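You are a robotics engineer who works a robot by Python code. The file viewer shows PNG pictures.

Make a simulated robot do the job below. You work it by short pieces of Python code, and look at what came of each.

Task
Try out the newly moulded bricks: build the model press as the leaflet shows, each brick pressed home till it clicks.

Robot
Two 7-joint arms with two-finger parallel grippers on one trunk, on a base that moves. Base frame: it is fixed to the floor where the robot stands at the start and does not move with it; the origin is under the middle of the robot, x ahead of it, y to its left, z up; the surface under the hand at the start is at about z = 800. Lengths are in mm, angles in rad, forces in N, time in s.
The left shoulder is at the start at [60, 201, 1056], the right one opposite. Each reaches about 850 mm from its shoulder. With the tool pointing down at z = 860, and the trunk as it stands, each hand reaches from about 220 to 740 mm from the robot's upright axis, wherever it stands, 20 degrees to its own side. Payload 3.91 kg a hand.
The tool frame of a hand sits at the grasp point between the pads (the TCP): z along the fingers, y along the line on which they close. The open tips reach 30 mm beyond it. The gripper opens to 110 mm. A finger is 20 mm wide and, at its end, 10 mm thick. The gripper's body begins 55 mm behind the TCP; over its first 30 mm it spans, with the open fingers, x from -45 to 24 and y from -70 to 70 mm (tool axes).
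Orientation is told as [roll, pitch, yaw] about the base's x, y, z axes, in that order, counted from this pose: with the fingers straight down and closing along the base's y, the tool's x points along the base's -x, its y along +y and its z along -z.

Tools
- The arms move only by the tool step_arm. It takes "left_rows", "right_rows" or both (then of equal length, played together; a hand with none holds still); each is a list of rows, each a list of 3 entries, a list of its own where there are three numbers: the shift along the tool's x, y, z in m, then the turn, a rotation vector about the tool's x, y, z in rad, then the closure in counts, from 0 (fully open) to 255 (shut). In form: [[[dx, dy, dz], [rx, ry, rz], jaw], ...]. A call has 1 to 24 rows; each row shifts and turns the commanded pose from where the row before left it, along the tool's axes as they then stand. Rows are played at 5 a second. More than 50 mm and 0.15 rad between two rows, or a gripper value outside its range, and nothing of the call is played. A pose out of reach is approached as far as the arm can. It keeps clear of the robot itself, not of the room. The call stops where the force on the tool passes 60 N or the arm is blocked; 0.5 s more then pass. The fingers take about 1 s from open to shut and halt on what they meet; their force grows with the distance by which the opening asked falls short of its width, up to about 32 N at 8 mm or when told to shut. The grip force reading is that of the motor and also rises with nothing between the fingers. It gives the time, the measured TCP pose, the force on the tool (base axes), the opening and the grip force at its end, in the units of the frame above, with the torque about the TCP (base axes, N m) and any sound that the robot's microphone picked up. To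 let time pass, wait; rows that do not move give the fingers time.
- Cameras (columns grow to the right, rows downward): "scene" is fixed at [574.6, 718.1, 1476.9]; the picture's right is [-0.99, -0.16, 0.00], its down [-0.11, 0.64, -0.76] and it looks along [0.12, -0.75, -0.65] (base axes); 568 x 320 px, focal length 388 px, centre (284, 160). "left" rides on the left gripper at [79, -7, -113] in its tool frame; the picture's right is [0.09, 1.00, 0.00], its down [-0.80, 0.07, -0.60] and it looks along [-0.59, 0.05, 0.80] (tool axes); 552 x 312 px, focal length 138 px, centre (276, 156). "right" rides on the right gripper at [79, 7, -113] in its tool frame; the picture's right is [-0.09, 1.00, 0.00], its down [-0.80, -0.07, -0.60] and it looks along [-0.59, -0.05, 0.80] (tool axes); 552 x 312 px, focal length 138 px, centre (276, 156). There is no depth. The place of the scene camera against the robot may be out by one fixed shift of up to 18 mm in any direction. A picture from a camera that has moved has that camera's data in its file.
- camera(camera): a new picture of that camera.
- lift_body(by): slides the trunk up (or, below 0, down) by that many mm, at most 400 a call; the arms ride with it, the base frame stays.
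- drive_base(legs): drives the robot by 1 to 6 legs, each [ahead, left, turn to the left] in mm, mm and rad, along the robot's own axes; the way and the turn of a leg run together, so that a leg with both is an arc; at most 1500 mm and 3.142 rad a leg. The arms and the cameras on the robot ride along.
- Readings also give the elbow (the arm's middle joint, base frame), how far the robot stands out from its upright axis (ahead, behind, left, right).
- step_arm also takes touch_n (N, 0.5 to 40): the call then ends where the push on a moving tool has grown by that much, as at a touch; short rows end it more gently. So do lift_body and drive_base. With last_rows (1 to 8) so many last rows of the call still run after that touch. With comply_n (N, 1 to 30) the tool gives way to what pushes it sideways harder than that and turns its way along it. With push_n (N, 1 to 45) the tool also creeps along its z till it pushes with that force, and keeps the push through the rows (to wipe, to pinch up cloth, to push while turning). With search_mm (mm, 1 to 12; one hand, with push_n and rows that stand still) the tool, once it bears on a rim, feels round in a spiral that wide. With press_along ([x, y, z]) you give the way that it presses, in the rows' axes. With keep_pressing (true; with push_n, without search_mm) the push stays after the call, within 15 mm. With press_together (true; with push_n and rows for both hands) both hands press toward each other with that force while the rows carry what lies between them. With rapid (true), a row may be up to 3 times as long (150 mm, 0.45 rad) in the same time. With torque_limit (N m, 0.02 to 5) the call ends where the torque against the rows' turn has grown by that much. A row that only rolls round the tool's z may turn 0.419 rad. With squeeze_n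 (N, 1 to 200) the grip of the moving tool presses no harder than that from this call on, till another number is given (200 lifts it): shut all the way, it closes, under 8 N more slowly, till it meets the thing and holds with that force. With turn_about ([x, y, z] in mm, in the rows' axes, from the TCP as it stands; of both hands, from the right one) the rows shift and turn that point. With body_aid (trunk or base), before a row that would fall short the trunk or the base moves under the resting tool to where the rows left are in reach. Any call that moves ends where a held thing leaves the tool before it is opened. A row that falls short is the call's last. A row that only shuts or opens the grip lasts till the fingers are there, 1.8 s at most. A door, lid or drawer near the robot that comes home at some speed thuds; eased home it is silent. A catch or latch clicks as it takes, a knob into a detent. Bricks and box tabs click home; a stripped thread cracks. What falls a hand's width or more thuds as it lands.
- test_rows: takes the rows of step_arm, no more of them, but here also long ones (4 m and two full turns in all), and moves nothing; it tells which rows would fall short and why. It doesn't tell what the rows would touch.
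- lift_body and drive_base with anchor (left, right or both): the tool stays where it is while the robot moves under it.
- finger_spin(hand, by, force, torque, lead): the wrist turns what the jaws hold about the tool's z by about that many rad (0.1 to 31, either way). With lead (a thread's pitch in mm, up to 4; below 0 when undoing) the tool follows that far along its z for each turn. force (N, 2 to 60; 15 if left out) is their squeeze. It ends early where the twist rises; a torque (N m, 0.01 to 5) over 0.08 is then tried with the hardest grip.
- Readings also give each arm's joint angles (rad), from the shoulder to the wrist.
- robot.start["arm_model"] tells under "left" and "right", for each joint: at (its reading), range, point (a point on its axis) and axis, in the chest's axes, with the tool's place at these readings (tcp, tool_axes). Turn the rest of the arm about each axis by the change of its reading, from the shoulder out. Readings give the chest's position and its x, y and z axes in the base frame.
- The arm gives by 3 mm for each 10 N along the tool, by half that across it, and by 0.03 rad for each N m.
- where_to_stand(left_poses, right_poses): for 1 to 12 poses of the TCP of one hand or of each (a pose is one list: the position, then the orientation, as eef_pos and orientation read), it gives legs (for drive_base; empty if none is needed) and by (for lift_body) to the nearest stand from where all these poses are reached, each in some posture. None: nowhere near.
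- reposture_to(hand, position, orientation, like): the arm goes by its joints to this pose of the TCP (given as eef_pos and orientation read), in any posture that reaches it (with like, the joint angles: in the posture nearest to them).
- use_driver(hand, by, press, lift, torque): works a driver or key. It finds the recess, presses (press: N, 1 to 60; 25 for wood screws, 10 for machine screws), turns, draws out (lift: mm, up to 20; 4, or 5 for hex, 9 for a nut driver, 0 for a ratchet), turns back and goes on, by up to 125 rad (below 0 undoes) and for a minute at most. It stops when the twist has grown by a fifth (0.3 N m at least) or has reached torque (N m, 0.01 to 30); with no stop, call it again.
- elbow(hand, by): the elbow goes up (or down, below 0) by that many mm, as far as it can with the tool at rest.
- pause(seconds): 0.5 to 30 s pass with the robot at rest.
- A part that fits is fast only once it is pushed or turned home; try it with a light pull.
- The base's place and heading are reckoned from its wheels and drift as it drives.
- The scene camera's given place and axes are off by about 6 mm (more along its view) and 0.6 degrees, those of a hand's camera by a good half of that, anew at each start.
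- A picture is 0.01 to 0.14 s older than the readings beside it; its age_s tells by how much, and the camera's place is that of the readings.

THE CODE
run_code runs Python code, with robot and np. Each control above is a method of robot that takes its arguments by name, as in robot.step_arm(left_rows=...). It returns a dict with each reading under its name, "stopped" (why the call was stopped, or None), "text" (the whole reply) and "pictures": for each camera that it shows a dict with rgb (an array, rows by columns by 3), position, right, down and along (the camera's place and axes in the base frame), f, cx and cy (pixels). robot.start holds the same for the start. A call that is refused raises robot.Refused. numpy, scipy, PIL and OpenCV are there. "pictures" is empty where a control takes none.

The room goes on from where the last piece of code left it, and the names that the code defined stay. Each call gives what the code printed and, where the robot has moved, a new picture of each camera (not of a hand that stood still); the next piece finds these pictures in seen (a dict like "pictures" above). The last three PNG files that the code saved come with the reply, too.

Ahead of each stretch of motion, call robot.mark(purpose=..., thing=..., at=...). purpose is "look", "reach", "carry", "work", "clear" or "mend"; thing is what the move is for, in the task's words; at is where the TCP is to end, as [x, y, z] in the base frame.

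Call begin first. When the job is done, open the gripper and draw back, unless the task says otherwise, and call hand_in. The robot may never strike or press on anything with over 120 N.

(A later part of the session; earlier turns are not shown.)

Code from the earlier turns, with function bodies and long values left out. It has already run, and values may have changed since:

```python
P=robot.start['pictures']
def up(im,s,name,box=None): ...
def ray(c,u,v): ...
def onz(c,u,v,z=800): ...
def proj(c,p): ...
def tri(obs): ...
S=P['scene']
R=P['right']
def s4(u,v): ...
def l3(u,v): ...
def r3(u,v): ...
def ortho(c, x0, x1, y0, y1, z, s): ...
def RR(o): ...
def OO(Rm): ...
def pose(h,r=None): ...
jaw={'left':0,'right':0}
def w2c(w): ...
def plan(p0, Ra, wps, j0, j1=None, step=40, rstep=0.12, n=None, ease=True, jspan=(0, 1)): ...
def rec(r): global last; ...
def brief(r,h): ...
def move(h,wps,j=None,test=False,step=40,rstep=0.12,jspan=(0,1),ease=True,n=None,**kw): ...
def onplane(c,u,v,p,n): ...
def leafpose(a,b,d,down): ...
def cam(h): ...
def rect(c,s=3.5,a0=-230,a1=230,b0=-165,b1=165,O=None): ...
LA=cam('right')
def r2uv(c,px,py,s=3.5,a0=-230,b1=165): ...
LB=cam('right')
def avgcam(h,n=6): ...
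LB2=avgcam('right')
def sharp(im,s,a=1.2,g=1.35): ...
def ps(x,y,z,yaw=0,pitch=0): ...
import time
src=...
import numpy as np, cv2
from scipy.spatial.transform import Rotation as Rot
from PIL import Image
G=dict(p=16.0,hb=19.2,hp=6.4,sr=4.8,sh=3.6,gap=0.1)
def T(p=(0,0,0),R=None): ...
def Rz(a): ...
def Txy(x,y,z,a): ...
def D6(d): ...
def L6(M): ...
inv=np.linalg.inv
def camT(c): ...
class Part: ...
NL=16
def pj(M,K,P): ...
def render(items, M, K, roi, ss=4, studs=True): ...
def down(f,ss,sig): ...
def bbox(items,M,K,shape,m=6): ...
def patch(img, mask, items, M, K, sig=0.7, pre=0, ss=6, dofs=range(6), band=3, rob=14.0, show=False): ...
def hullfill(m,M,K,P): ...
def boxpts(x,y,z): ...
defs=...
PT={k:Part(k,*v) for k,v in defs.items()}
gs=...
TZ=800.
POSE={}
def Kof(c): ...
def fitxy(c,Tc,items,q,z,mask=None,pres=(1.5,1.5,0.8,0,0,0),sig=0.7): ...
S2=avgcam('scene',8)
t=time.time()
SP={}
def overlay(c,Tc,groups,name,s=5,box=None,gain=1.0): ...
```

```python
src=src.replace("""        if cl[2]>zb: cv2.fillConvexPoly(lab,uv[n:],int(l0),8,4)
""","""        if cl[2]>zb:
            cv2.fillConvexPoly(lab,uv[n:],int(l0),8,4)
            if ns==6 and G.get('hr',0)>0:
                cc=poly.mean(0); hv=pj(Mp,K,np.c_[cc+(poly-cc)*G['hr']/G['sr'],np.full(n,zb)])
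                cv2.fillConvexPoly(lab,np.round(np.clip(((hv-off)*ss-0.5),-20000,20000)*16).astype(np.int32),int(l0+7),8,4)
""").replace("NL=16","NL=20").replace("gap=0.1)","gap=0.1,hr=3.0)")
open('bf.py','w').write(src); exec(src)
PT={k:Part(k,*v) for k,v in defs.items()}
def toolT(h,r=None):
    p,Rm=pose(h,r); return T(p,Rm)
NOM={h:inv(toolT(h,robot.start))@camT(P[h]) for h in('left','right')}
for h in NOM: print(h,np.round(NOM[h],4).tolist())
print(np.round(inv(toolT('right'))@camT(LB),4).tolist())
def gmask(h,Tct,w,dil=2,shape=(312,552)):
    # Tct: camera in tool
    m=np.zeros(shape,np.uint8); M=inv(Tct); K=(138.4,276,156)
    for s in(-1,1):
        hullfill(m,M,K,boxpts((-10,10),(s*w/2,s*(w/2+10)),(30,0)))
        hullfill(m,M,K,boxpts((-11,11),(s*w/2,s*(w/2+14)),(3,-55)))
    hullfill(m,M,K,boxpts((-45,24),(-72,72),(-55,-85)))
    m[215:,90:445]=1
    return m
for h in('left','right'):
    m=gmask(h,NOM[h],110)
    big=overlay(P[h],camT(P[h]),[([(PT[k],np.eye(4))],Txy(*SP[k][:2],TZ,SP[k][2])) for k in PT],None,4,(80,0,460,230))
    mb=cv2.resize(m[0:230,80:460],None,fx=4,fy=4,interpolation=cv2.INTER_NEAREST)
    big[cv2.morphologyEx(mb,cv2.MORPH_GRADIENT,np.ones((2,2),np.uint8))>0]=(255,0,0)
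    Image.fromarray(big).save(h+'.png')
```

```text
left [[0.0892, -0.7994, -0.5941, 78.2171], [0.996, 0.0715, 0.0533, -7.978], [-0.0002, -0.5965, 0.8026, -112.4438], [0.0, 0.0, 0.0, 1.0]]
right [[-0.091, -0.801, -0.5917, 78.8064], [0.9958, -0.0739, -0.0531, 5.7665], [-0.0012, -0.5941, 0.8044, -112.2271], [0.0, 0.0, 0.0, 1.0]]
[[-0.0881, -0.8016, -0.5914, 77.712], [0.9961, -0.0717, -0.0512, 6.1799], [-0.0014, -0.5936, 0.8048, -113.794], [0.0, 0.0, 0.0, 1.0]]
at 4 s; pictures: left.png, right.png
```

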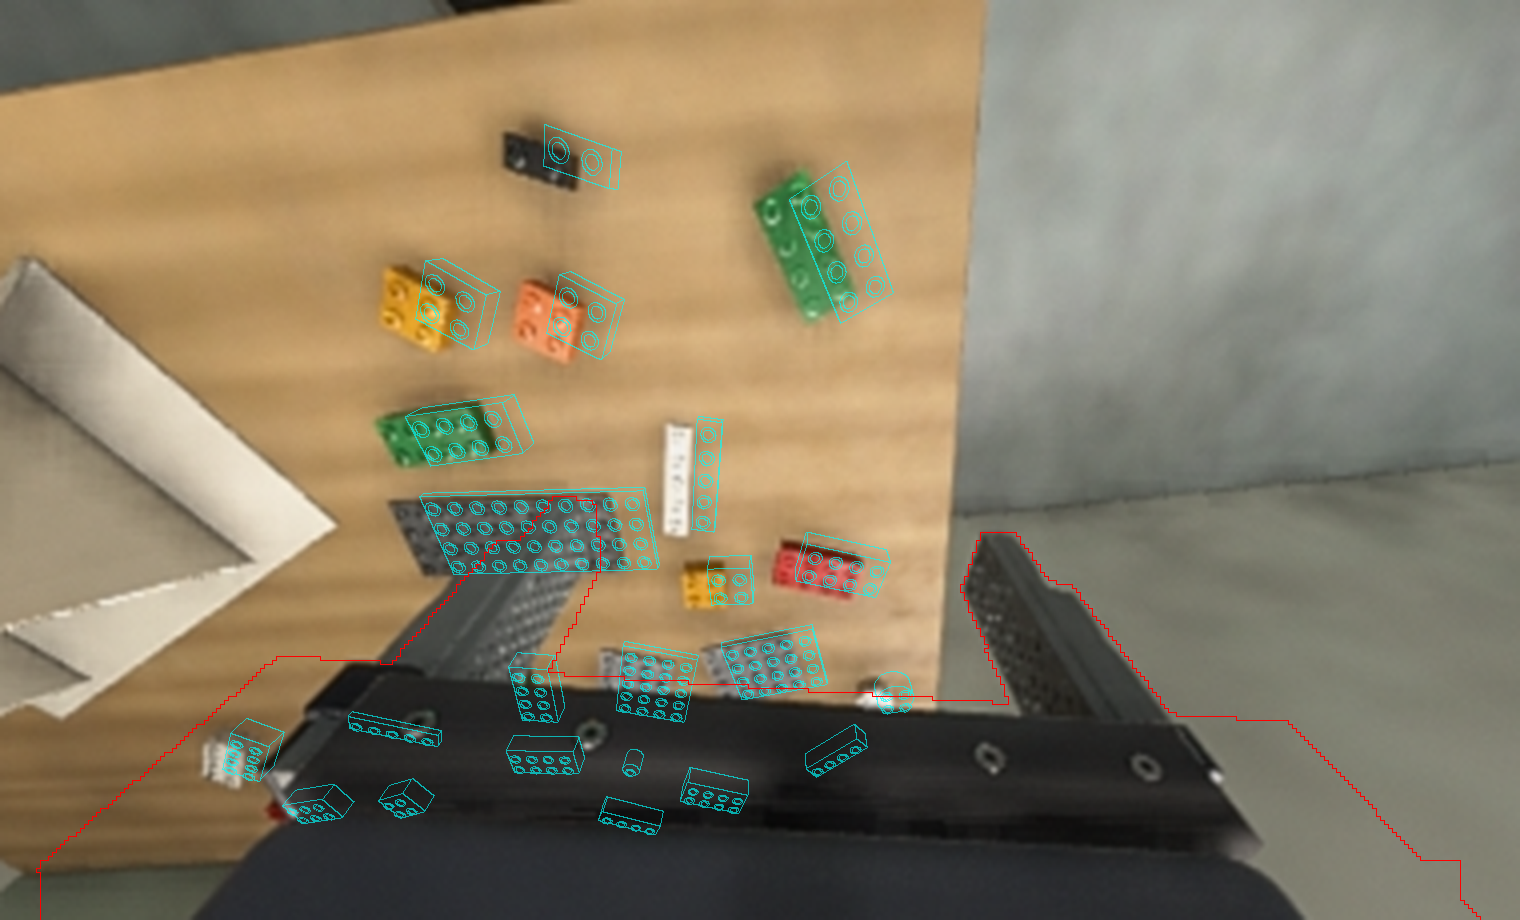

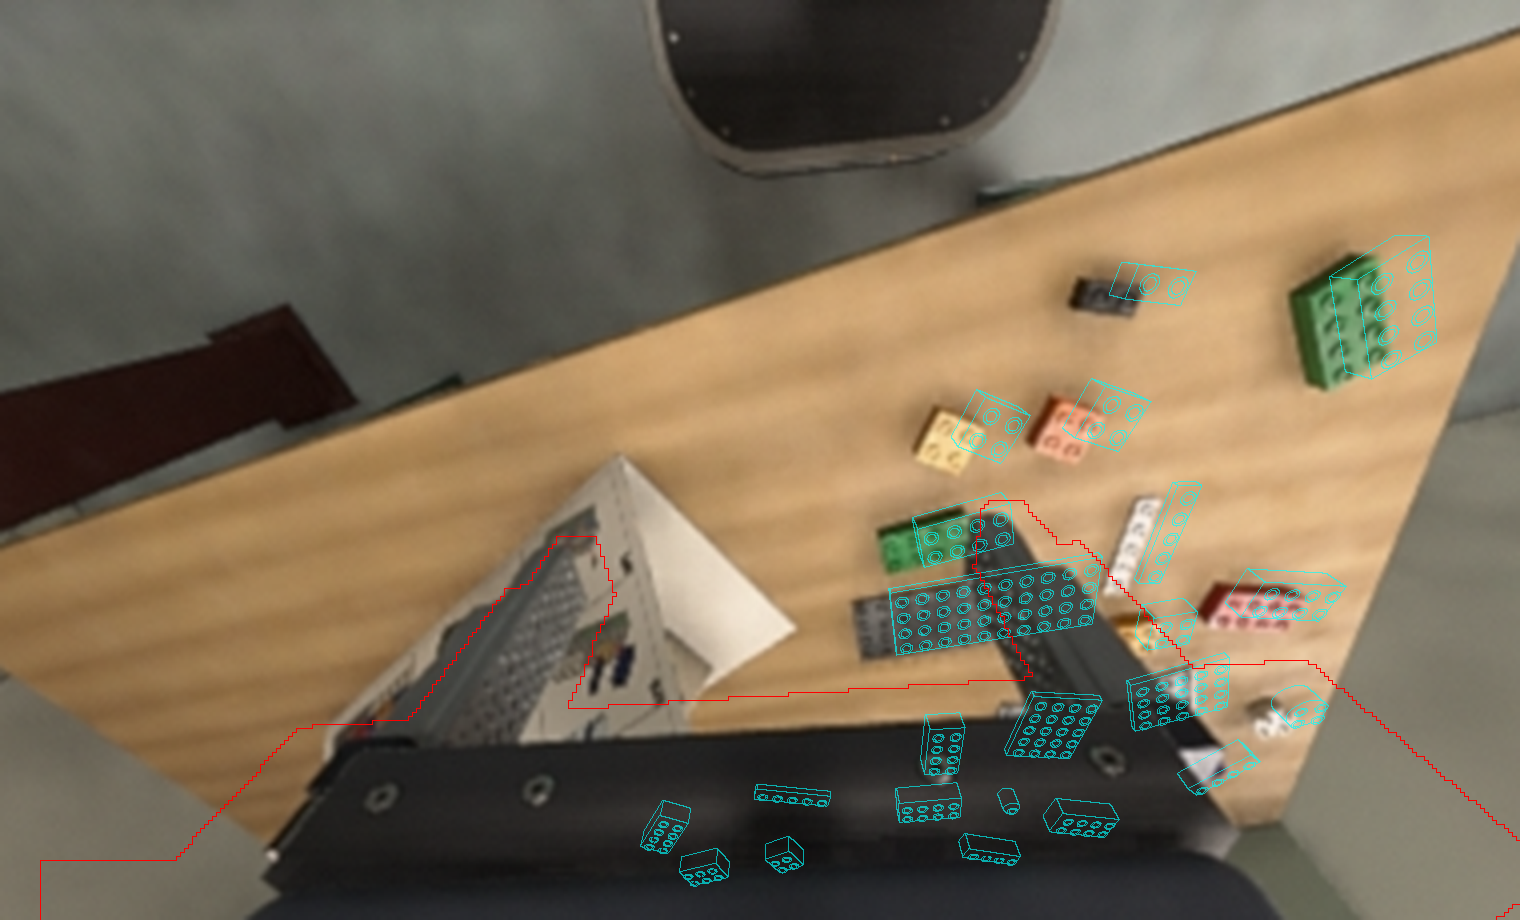

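```python
src2=r'''
from scipy.optimize import least_squares
CAL={h:np.zeros(6) for h in('left','right','scene')}
CPR={'left':[3,3,3,.006,.006,.006],'right':[3,3,3,.006,.006,.006],'scene':[15,15,15,.012,.012,.012]}
SIG={'left':0.7,'right':0.7,'scene':0.35}
OBJ={}   # name -> dict(items,q)
FR=[]    # frames
ST=dict(TZ=800.)
def frameT(f,cal=None,eps=None):
    return camT(f['c'])@D6(CAL[f['h']] if cal is None else cal)@D6(f['eps'] if eps is None else eps)
def objT(n): 
    q=OBJ[n]['q']; return Txy(q[0],q[1],ST['TZ'],q[2])
def fingermask(h,w,held=None):
    m=np.zeros((312,552),np.uint8); Tct=NOMX[h]@D6(CAL[h]); M=inv(Tct); K=(138.4,276,156)
    for s in(-1,1):
        hullfill(m,M,K,boxpts((-10,10),(s*w/2,s*(w/2+10)),(30,0))+boxpts((-11,11),(s*w/2,s*(w/2+12)),(0,)))
        hullfill(m,M,K,boxpts((-12,12),(s*w/2,s*(w/2+17)),(1,-55)))
    hullfill(m,M,K,boxpts((-20,20),(-68,68),(-55,-70)))
    m[212:,90:445]=1
    if held is not None:
        lab=render([(held[0],np.eye(4))],M@held[1],K,(0,0,552,312),1); m|=(lab>0)
    return cv2.dilate(m,np.ones((5,5),np.uint8))==0
def addframe(h,c,names,mask=None,items=None):
    f=dict(h=h,c=c,eps=np.zeros(6),mask=np.ones(c['rgb'].shape[:2],bool) if mask is None else mask,obs={n:None for n in names},items={n:list(OBJ[n]['items']) for n in names})
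    FR.append(f); return f
def measure(f,pre=0):
    for n in f['obs']:
        M=inv(frameT(f))@objT(n)
        o=patch(f['c']['rgb'],f['mask'],f['items'][n],M,Kof(f['c']),sig=SIG[f['h']],pre=pre)
        if o is None: f['obs'][n]=None; continue
        H,g=o[0],o[1]
        sc=np.array([1,1,1,1/30,1/30,1/30]); Hs=H*np.outer(sc,sc)
        w,V=np.linalg.eigh(Hs); w=np.maximum(w,1e-6)
        d=V.T@(g*sc)/(w+0.05)
        w2=1/(1/w+0.15**2)
        f['obs'][n]=(M,(np.sqrt(w2)[:,None]*V.T)/sc,np.sqrt(w2)*d,o[2])
def ba(frames=None,epr=(0.5,0.002),verbose=True):
    frames=frames or FR
    names=sorted({n for f in frames for n,o in f['obs'].items() if o is not None})
    hs=['left','right','scene']; nv=19+3*len(names)+6*len(frames)
    oi={n:19+3*i for i,n in enumerate(names)}; fi0=19+3*len(names)
    es=np.array([epr[0]]*3+[epr[1]]*3)
    for it in range(4):
        A=np.zeros((nv,nv));b=np.zeros(nv);res=[]
        for i,h in enumerate(hs):
            s=slice(6*i,6*i+6);w=1/np.array(CPR[h])**2;A[s,s]+=np.diag(w);b[s]-=w*CAL[h]
        w=1/ST.get('TZs',6.)**2; A[18,18]+=w;b[18]-=w*(ST['TZ']-ST.get('TZ0',800))
        for n in names: A[oi[n]:oi[n]+3,oi[n]:oi[n]+3]+=np.diag([1e-4,1e-4,1.])
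        for k,f in enumerate(frames):
            s=slice(fi0+6*k,fi0+6*k+6);w=1/(f.get('es',es) if f['h']!='scene' else f.get('es',es*1e-3))**2;A[s,s]+=np.diag(w);b[s]-=w*f['eps']
            Tc=frameT(f)
            for n,o in f['obs'].items():
                if o is None: continue
                M=inv(Tc)@objT(n); r=o[1]@L6(inv(o[0])@M)-o[2]
                Mi=inv(M);Rm=Mi[:3,:3];t=Mi[:3,3];tx=np.array([[0,-t[2],t[1]],[t[2],0,-t[0]],[-t[1],t[0],0]])
                Ad=np.block([[Rm,tx@Rm],[np.zeros((3,3)),Rm]])
                Ro=objT(n)[:3,:3].T; Jo=np.zeros((6,4));Jo[:3,0]=Ro[:,0];Jo[:3,1]=Ro[:,1];Jo[5,2]=1;Jo[2,3]=1
                J=o[1]@np.c_[-Ad,-Ad,Jo]; hi=hs.index(f['h'])
                idx=np.r_[6*hi:6*hi+6,fi0+6*k:fi0+6*k+6,oi[n]:oi[n]+3,18]
                wt=1/(1+(r/2.5)**2) if it else np.ones(6)
                A[np.ix_(idx,idx)]+=(J.T*wt)@J;b[idx]-=(J.T*wt)@r;res.append(r@r)
        d=np.linalg.solve(A,b)
        for i,h in enumerate(hs): CAL[h]=CAL[h]+d[6*i:6*i+6]
        ST['TZ']+=d[18]
        for n in names: OBJ[n]['q']=OBJ[n]['q']+d[oi[n]:oi[n]+3]
        for k,f in enumerate(frames): f['eps']=f['eps']+d[fi0+6*k:fi0+6*k+6]
    sd=np.sqrt(np.diag(inv(A)))
    if verbose:
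        k=np.array([1,1,1,1e3,1e3,1e3])
        for i,h in enumerate(hs): print(h,CAL[h]*k,'sd',sd[6*i:6*i+6]*k)
        print('TZ %.2f sd %.2f'%(ST['TZ'],sd[18]),'chi2 med',np.median(res).round(1),'max',np.max(res).round(1),len(res))
    return sd
'''
open('bf2.py','w').write(src2); exec(src2)
def nomx(h):
    s=1 if h=='left' else -1
    M=np.array([[0.0885*s,0.9961,0],[-0.8008,0.0712*s,-0.5945],[-0.5922,0.0526*s,0.8041]]).T
    U,_,V=np.linalg.svd(M); return T((79,-7*s,-113),U@V)
NOMX={h:nomx(h) for h in('left','right')}
for k in PT: OBJ[k]=dict(items=[(PT[k],np.eye(4))],q=SP[k]+[1,-20,0])
CAL['scene'][:3]=camT(S2)[:3,:3].T@np.array([1,-20,0.])
fS=addframe('scene',S2,list(PT))
fL=addframe('left',P['left'],['g1','g2','y1','y2','org','blk','w15B','red','base','w24'],fingermask('left',110))
fR=addframe('right',P['right'],['g1','g2','y1','org','blk','w15B','red','base','wr'],fingermask('right',110))
for pre in (2,2,1,0,0,0):
    for f in FR: measure(f,pre if f['h']!='scene' else 0)
    ba(verbose=pre==0)
def showf(f,name,s=4,box=None,gain=1):
    overlay(f['c'],frameT(f),[(f['items'][n],objT(n)) for n in f['obs']],name,s,box,gain)
showf(fL,'left.png',6,(130,20,330,200)); showf(fR,'right.png',6,(270,40,450,200))
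for k in OBJ: print(k,np.round(OBJ[k]['q'],3).tolist())
```

```text
left [-1.6  2.5 -0.5  8.1 -3.7 -0.2] sd [2.2 2.2 2.1 2.8 3.1 3.5]
right [ 1.9 -3.4  0.8 -3.8  4.7 -4.3] sd [2.2 2.2 2.1 2.7 3.3 3.6]
scene [ -2.4 -11.4  13.2   6.8   3.   -3.3] sd [3.3 2.4 2.4 0.9 3.2 2.7]
TZ 803.15 sd 2.05 chi2 med 2.7 max 18.5 40
left [-1.2  2.5 -0.3  8.2 -4.3 -0.3] sd [2.2 2.2 2.1 2.8 3.1 3.5]
right [ 1.5 -3.2  0.4 -3.6  4.3 -4.8] sd [2.2 2.2 2.1 2.7 3.2 3.6]
scene [-3.  -9.2 13.1  8.8  3.1 -3.8] sd [3.3 2.4 2.4 0.9 3.2 2.6]
TZ 802.41 sd 2.05 chi2 med 3.3 max 24.7 40
left [-0.9  2.6 -0.3  8.6 -4.6 -0.2] sd [2.2 2.2 2.1 2.7 3.1 3.5]
right [ 1.1 -3.2  0.3 -3.3  4.5 -5.1] sd [2.2 2.2 2.1 2.7 3.2 3.6]
scene [-3.9 -7.7 12.8 10.   3.8 -4.2] sd [3.3 2.4 2.4 0.9 3.2 2.6]
TZ 801.80 sd 2.05 chi2 med 3.6 max 23.1 40
base [557.34, 21.916, 1.692]
g1 [360.533, 220.324, -2.555]
g2 [481.629, -10.212, 1.789]
g3 [714.431, -6.541, -3.139]
grA [671.34, 208.68, 1.903]
grB [704.919, 100.229, 2.982]
y1 [408.011, -0.194, 2.705]
y2 [583.138, 166.027, -3.025]
w24 [827.64, -308.755, 2.641]
b24A [848.933, 157.656, 1.324]
b24B [806.586, -13.837, 1.632]
b14A [902.307, 64.65, 1.233]
b14B [774.146, 277.488, 2.413]
red [562.318, 251.265, 1.412]
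blk [333.967, 81.338, 1.386]
w15A [789.531, -160.627, 1.333]
w15B [503.389, 144.968, 3.085]
wr [690.029, 319.245, -2.894]
rr [810.28, 73.119, -3.087]
org [407.562, 73.89, 2.773]
sb [892.991, -178.366, -2.673]
sr [912.029, -278.498, 1.885]
at 4 s; pictures: left.png, right.png
```

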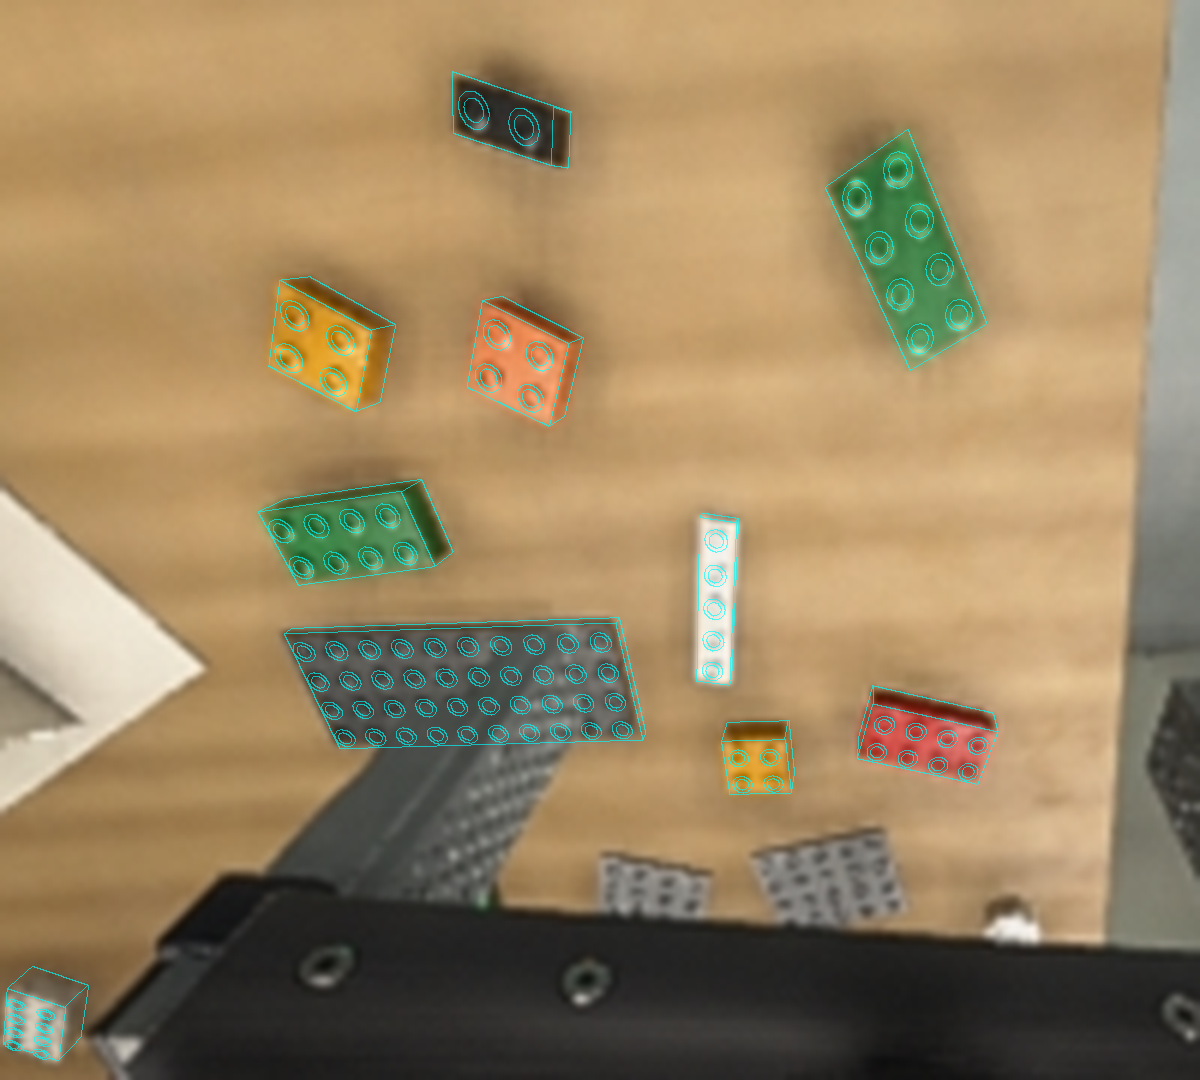

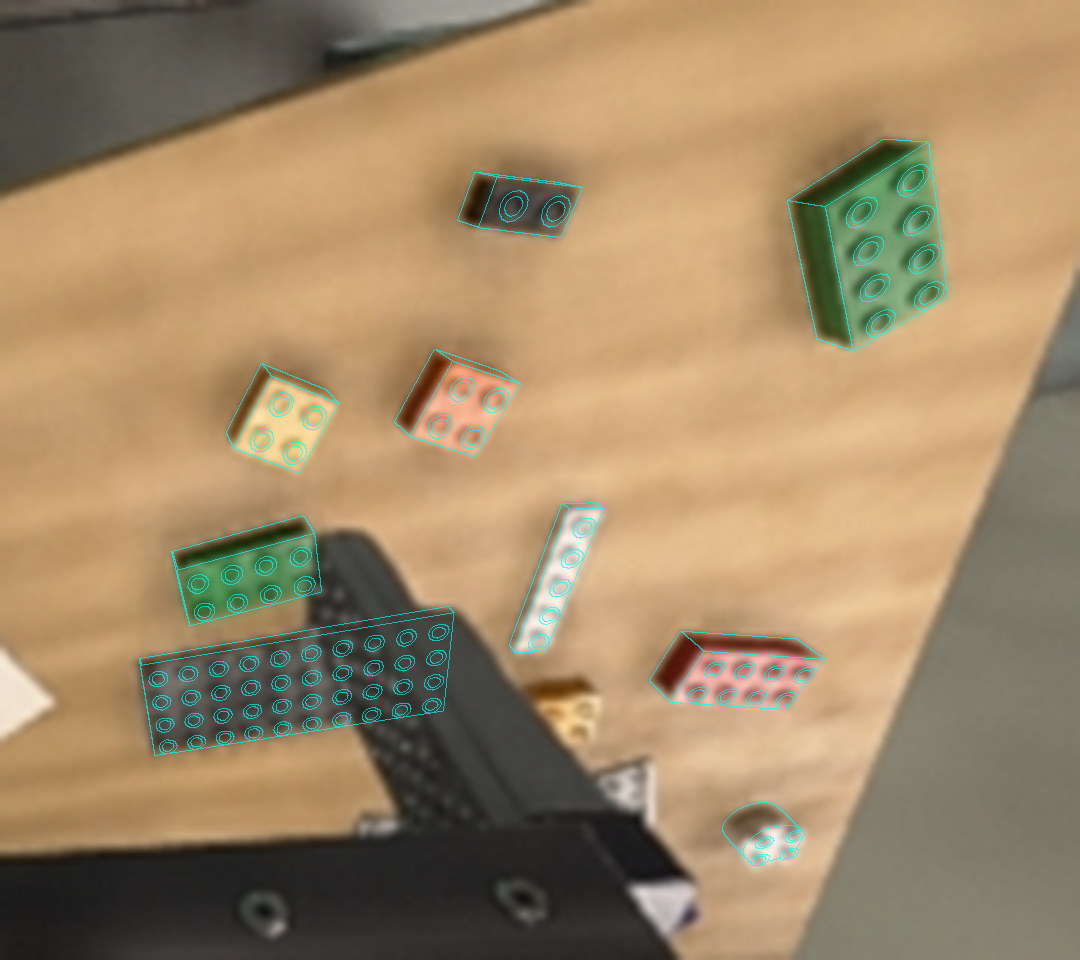

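```python
def move2(wl,wr,jl=None,jr=None,test=False,**kw):
    def mk(n):
        return (plan(*pose('left'),wl,jaw['left'],jl,n=n),plan(*pose('right'),wr,jaw['right'],jr,n=n))
    a,b=mk(None); n=max(len(a),len(b)); a,b=mk(n); assert len(a)==len(b)<=24
    if test: print(n,robot.test_rows(left_rows=a,right_rows=b)['text']);return
    r=rec(robot.step_arm(left_rows=a,right_rows=b,**kw))
    if jl is not None: jaw['left']=jl
    if jr is not None: jaw['right']=jr
    brief(r,'left');brief(r,'right');return r
def Y(yaw,pitch=0): return RR([0,pitch,yaw])
q=OBJ['g1']['q']
wl=[(np.array([q[0],q[1],890.]),Y(q[2]+np.pi))]
wr=[(np.array([530,-470,1075.]),Y(0.6,-0.55)),(np.array([370,-370,1090.]),Y(0.5,0))]
move2(wl,wr,w2c(58),None,test=True)
robot.mark(purpose='reach',thing='green 2x4 brick',at=[round(q[0]),round(q[1]),836])
r=move2(wl,wr,w2c(58),None)
cL=avgcam('left',3); cR=avgcam('right',3)
up(cL['rgb'],3,'l.png'); up(cR['rgb'],3,'r.png')
```

```text
10 every row is in reach
t 7.5 left [360.2, 221.5, 891.0] [0.0, -0.006, 0.588] F [0.5, -0.7, 0.5] T [0.01, 0.01, 0.01] w 57.9 g 0.0 stop None
    ["left joints allow a turn about the tool's z of: [4.538, -3.491]", "right joints allow a turn about the tool's z of: [3.665, -2.269]"]
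t 7.5 right [366.1, -368.3, 1094.0] [-0.008, -0.001, 0.494] F [1.1, 0.5, -0.7] T [0.0, -0.03, 0.02] w 110.1 g 0.0 stop None
    ["left joints allow a turn about the tool's z of: [4.538, -3.491]", "right joints allow a turn about the tool's z of: [3.665, -2.269]"]
frame diff 4.866249767744333
frame diff 1.4534869317478014
at 7 s; pictures: scene, right, left, l.png, r.png
```

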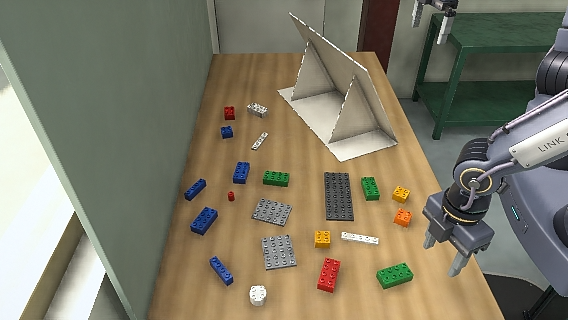

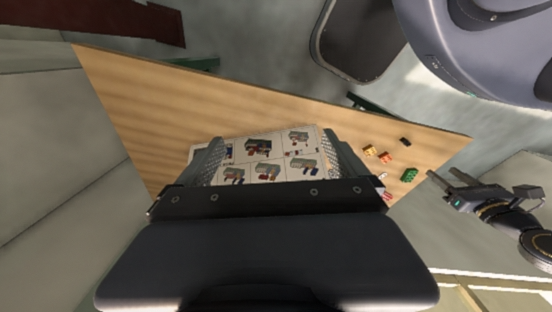

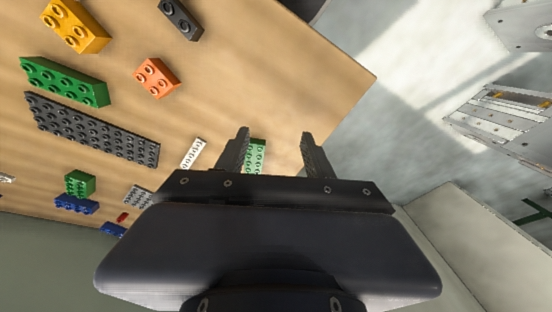

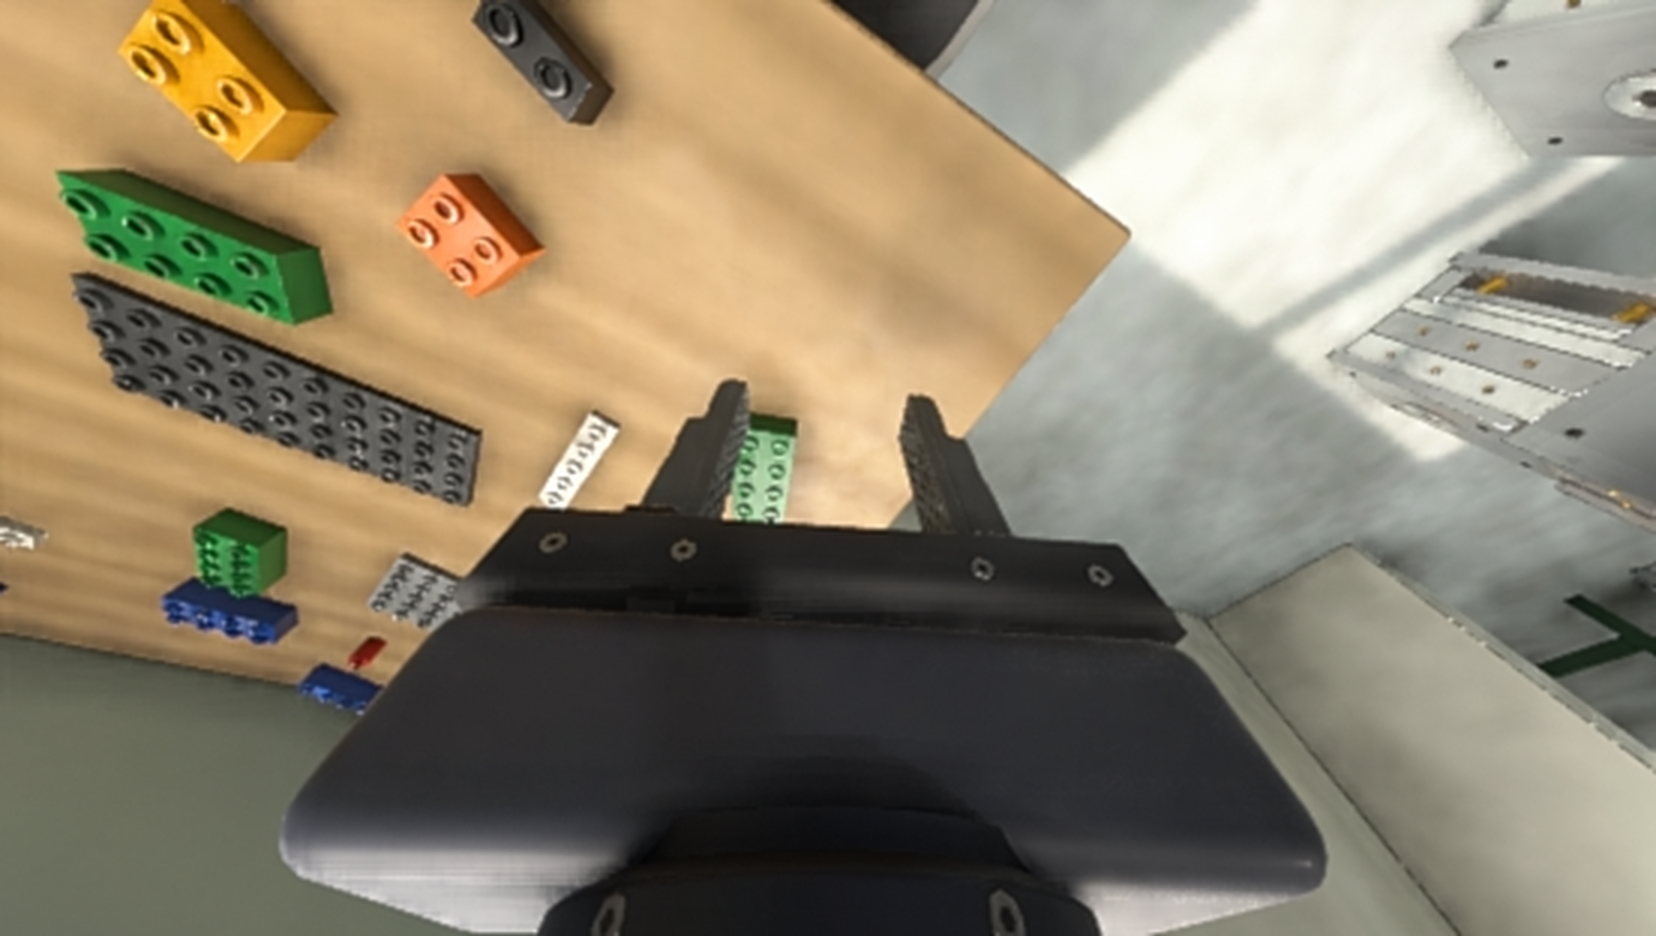

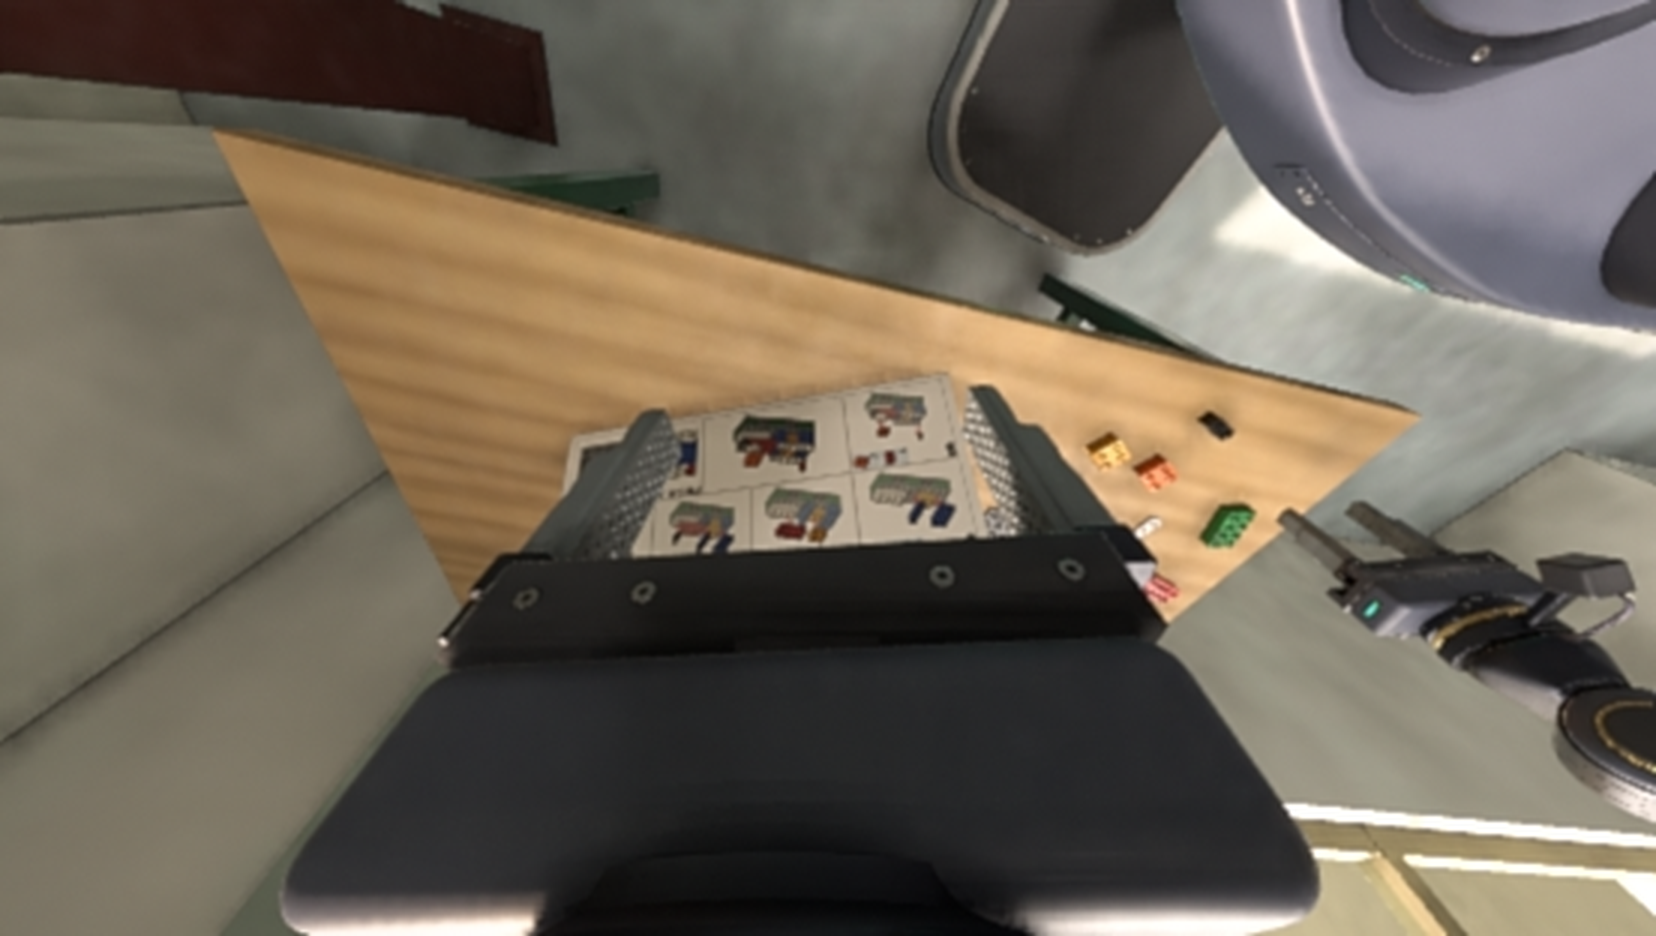

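```python
def retire(n):
    # the old pose of n stays with the old frames under a new name
    k=n+'#%d'%len(OBJ); OBJ[k]=dict(items=list(OBJ[n]['items']),q=OBJ[n]['q'].copy())
    for f in FR:
        if n in f['obs']: f['obs'][k]=f['obs'].pop(n); f['items'][k]=f['items'].pop(n)
S3=avgcam('scene',6)
Tsc=frameT(fS)
def ccam(c,Tc):
    d=dict(c); d.update(position=Tc[:3,3],right=Tc[:3,0],down=Tc[:3,1],along=Tc[:3,2]); return d
SC=ccam(S3,Tsc)
for k in PT:
    if k=='g1': continue
    q,sd,c=fitxy(S3,Tsc,OBJ[k]['items'],OBJ[k]['q'],ST['TZ'],pres=(1,0,0),sig=0.35)
    print(k,np.round(q-OBJ[k]['q'],2).tolist(),round(c,2),end=' | ')
retire('g1')
p=onz(SC,395,273,ST['TZ']+20)
q,sd,c=fitxy(S3,Tsc,OBJ['g1']['items'],[p[0],p[1],0.5],ST['TZ'],pres=(2,2,1,1,0,0,0),sig=0.35); OBJ['g1']['q']=q; print('\ng1',q.round(3).tolist(),c)
f1=addframe('scene',S3,['g1'])
fL2=addframe('left',cL,['g1','g2','y1','org','blk','w15B','base','g3','b24B','grB'],fingermask('left',58))
fR2=addframe('right',cR,['g1','y1','org','blk'],fingermask('right',110))
for pre in (2,1,0,0,0):
    for f in FR: measure(f,pre if f in(fL2,fR2) else 0)
    ba(verbose=False)
ba()
print(OBJ['g1']['q'].round(3).tolist())
showf(fL2,'left.png',5,(0,0,340,230))
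for f in FR: print(f['h'],f['eps']*[1,1,1,1e3,1e3,1e3])
```

```text
frame diff 0.793812353286385
base [0.03, -2.47, -0.01] 0.59 | g2 [-0.19, -0.05, 0.0] 0.48 | g3 [-0.01, 0.03, -0.0] 0.43 | grA [-0.05, -0.07, 0.0] 0.69 | grB [-0.05, -0.0, 0.0] 0.69 | y1 [-0.56, -0.07, -0.0] 0.57 | y2 [-0.35, 0.35, -0.0] 0.51 | w24 [0.32, -0.88, -0.01] 0.67 | b24A [-0.17, 0.19, 0.0] 0.47 | b24B [-0.12, 0.04, -0.01] 0.47 | b14A [-0.05, 0.05, 0.0] 0.44 | b14B [-0.02, 0.21, -0.0] 0.55 | red [-0.31, -0.09, 0.01] 0.56 | blk [-0.62, 1.54, 0.09] 0.56 | w15A [-0.07, -0.5, -0.01] 0.69 | w15B [-0.15, 0.41, 0.0] 0.55 | wr [-0.14, 0.03, 0.0] 0.51 | rr [-0.47, -0.16, -0.18] 0.22 | org [-0.38, 0.04, -0.01] 0.58 | sb [-0.03, -0.01, -0.01] 0.43 | sr [-0.02, -0.08, -0.01] 0.34 | 
g1 [434.731, 231.998, 0.505] 0.5766756711377975
Traceback (most recent call last):
  File "code15", line 23, in <module>
    for f in FR: measure(f,pre if f in(fL2,fR2) else 0)
                                  ^^^^^^^^^^^^^
ValueError: The truth value of an array with more than one element is ambiguous. Use a.any() or a.all()
at 7 s; pictures: none, as the robot has not moved
```

```python
for pre in (2,1,0,0):
    for f in FR: measure(f,pre if (f is fL2 or f is fR2) else 0)
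    ba(verbose=False)
def fit6(f,n,items=None,it=4):
    M=inv(frameT(f))@objT(n); items=items or f['items'][n]
    for i in range(it):
        o=patch(f['c']['rgb'],f['mask'],items,M,Kof(f['c']),sig=SIG[f['h']],dofs=(0,1,2,5))
        ii=[0,1,2,5];d=np.zeros(6);d[ii]=np.linalg.solve(o[0][np.ix_(ii,ii)]+np.diag([.1,.1,.1,50]),o[1][ii]);M=M@D6(d)
    return o[2],L6(inv(objT(n))@frameT(f)@M)
for key,vals,names in [('hp',(2,3,4,5,6.4,8),['base','w15B','grB']),('sh',(3,3.6,4.2,4.8),['y1','g2','org']),('sr',(4.4,4.7,5.0),['y1','g2','org']),('hr',(2.4,3.0,3.4),['y1','g2','org']),('hb',(18.2,19.2,20.2),['y1','g2','org'])]:
    old=G[key]
    for v in vals:
        G[key]=v; out=[fit6(fL2,n) for n in names]; print(key,v,[(round(c,3),d[:3].round(1).tolist()) for c,d in out])
    G[key]=old
showf(fL2,'left.png',8,(0,0,220,220))
up(cL['rgb'],8,'l.png',(0,0,220,220))
```

```text
hp 2 [(0.749, [-0.7, -0.8, 0.9]), (0.609, [0.0, -0.2, 2.6]), (0.596, [-1.9, 0.7, 0.2])]
hp 3 [(0.705, [-1.1, -1.2, 0.4]), (0.58, [0.5, -0.2, 2.5]), (0.597, [-3.8, 0.8, -1.7])]
hp 4 [(0.596, [-0.4, -0.5, 1.2]), (0.56, [0.7, -0.4, 2.4]), (0.61, [-2.0, 0.5, -1.3])]
hp 5 [(0.495, [-0.0, 0.5, 1.9]), (0.528, [1.0, -0.3, 2.2]), (0.496, [-4.9, 0.3, -1.1])]
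hp 6.4 [(0.428, [0.1, 0.5, 1.2]), (0.53, [-0.3, -0.2, -0.4]), (0.488, [-3.0, 0.2, -1.4])]
hp 8 [(0.505, [-0.0, 0.3, -0.4]), (0.553, [-0.4, -0.2, -1.9]), (0.507, [-1.8, 0.2, -2.4])]
sh 3 [(0.612, [-1.2, 0.7, -0.4]), (0.462, [-2.4, -1.4, -1.3]), (0.492, [0.8, -0.5, 2.0])]
sh 3.6 [(0.562, [-0.6, 0.3, 0.4]), (0.423, [-1.9, -1.1, -0.8]), (0.472, [0.8, -0.5, 1.9])]
sh 4.2 [(0.52, [-0.5, 0.2, 0.4]), (0.395, [-1.6, -1.0, -0.7]), (0.463, [0.1, -0.2, 0.7])]
sh 4.8 [(0.532, [-0.5, 0.1, 0.1]), (0.411, [-1.3, -0.9, -0.8]), (0.457, [-0.3, -0.1, 0.0])]
sr 4.4 [(0.584, [-0.6, 0.4, 0.1]), (0.426, [-1.7, -0.9, -0.8]), (0.483, [0.2, -0.3, 0.7])]
sr 4.7 [(0.564, [-0.7, 0.4, 0.2]), (0.422, [-1.9, -1.1, -0.8]), (0.472, [0.8, -0.6, 1.8])]
sr 5.0 [(0.564, [-0.6, 0.3, 0.5]), (0.43, [-2.1, -1.2, -0.9]), (0.485, [1.1, -0.6, 2.4])]
hr 2.4 [(0.562, [-0.6, 0.3, 0.4]), (0.416, [-2.0, -1.2, -0.8]), (0.471, [0.5, -0.4, 1.4])]
hr 3.0 [(0.562, [-0.6, 0.3, 0.4]), (0.423, [-1.9, -1.1, -0.8]), (0.472, [0.8, -0.5, 1.9])]
hr 3.4 [(0.575, [-0.7, 0.4, 0.3]), (0.428, [-2.1, -1.3, -1.0]), (0.482, [0.7, -0.5, 1.7])]
hb 18.2 [(0.707, [-2.7, 1.7, -1.7]), (0.481, [-2.5, -1.5, -0.6]), (0.488, [1.0, -0.6, 3.0])]
hb 19.2 [(0.562, [-0.6, 0.3, 0.4]), (0.423, [-1.9, -1.1, -0.8]), (0.472, [0.8, -0.5, 1.9])]
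hb 20.2 [(0.56, [-0.4, 0.2, -0.3]), (0.441, [-1.2, -0.8, -1.1]), (0.47, [0.3, -0.3, 0.2])]
at 7 s; pictures: left.png, l.png
```

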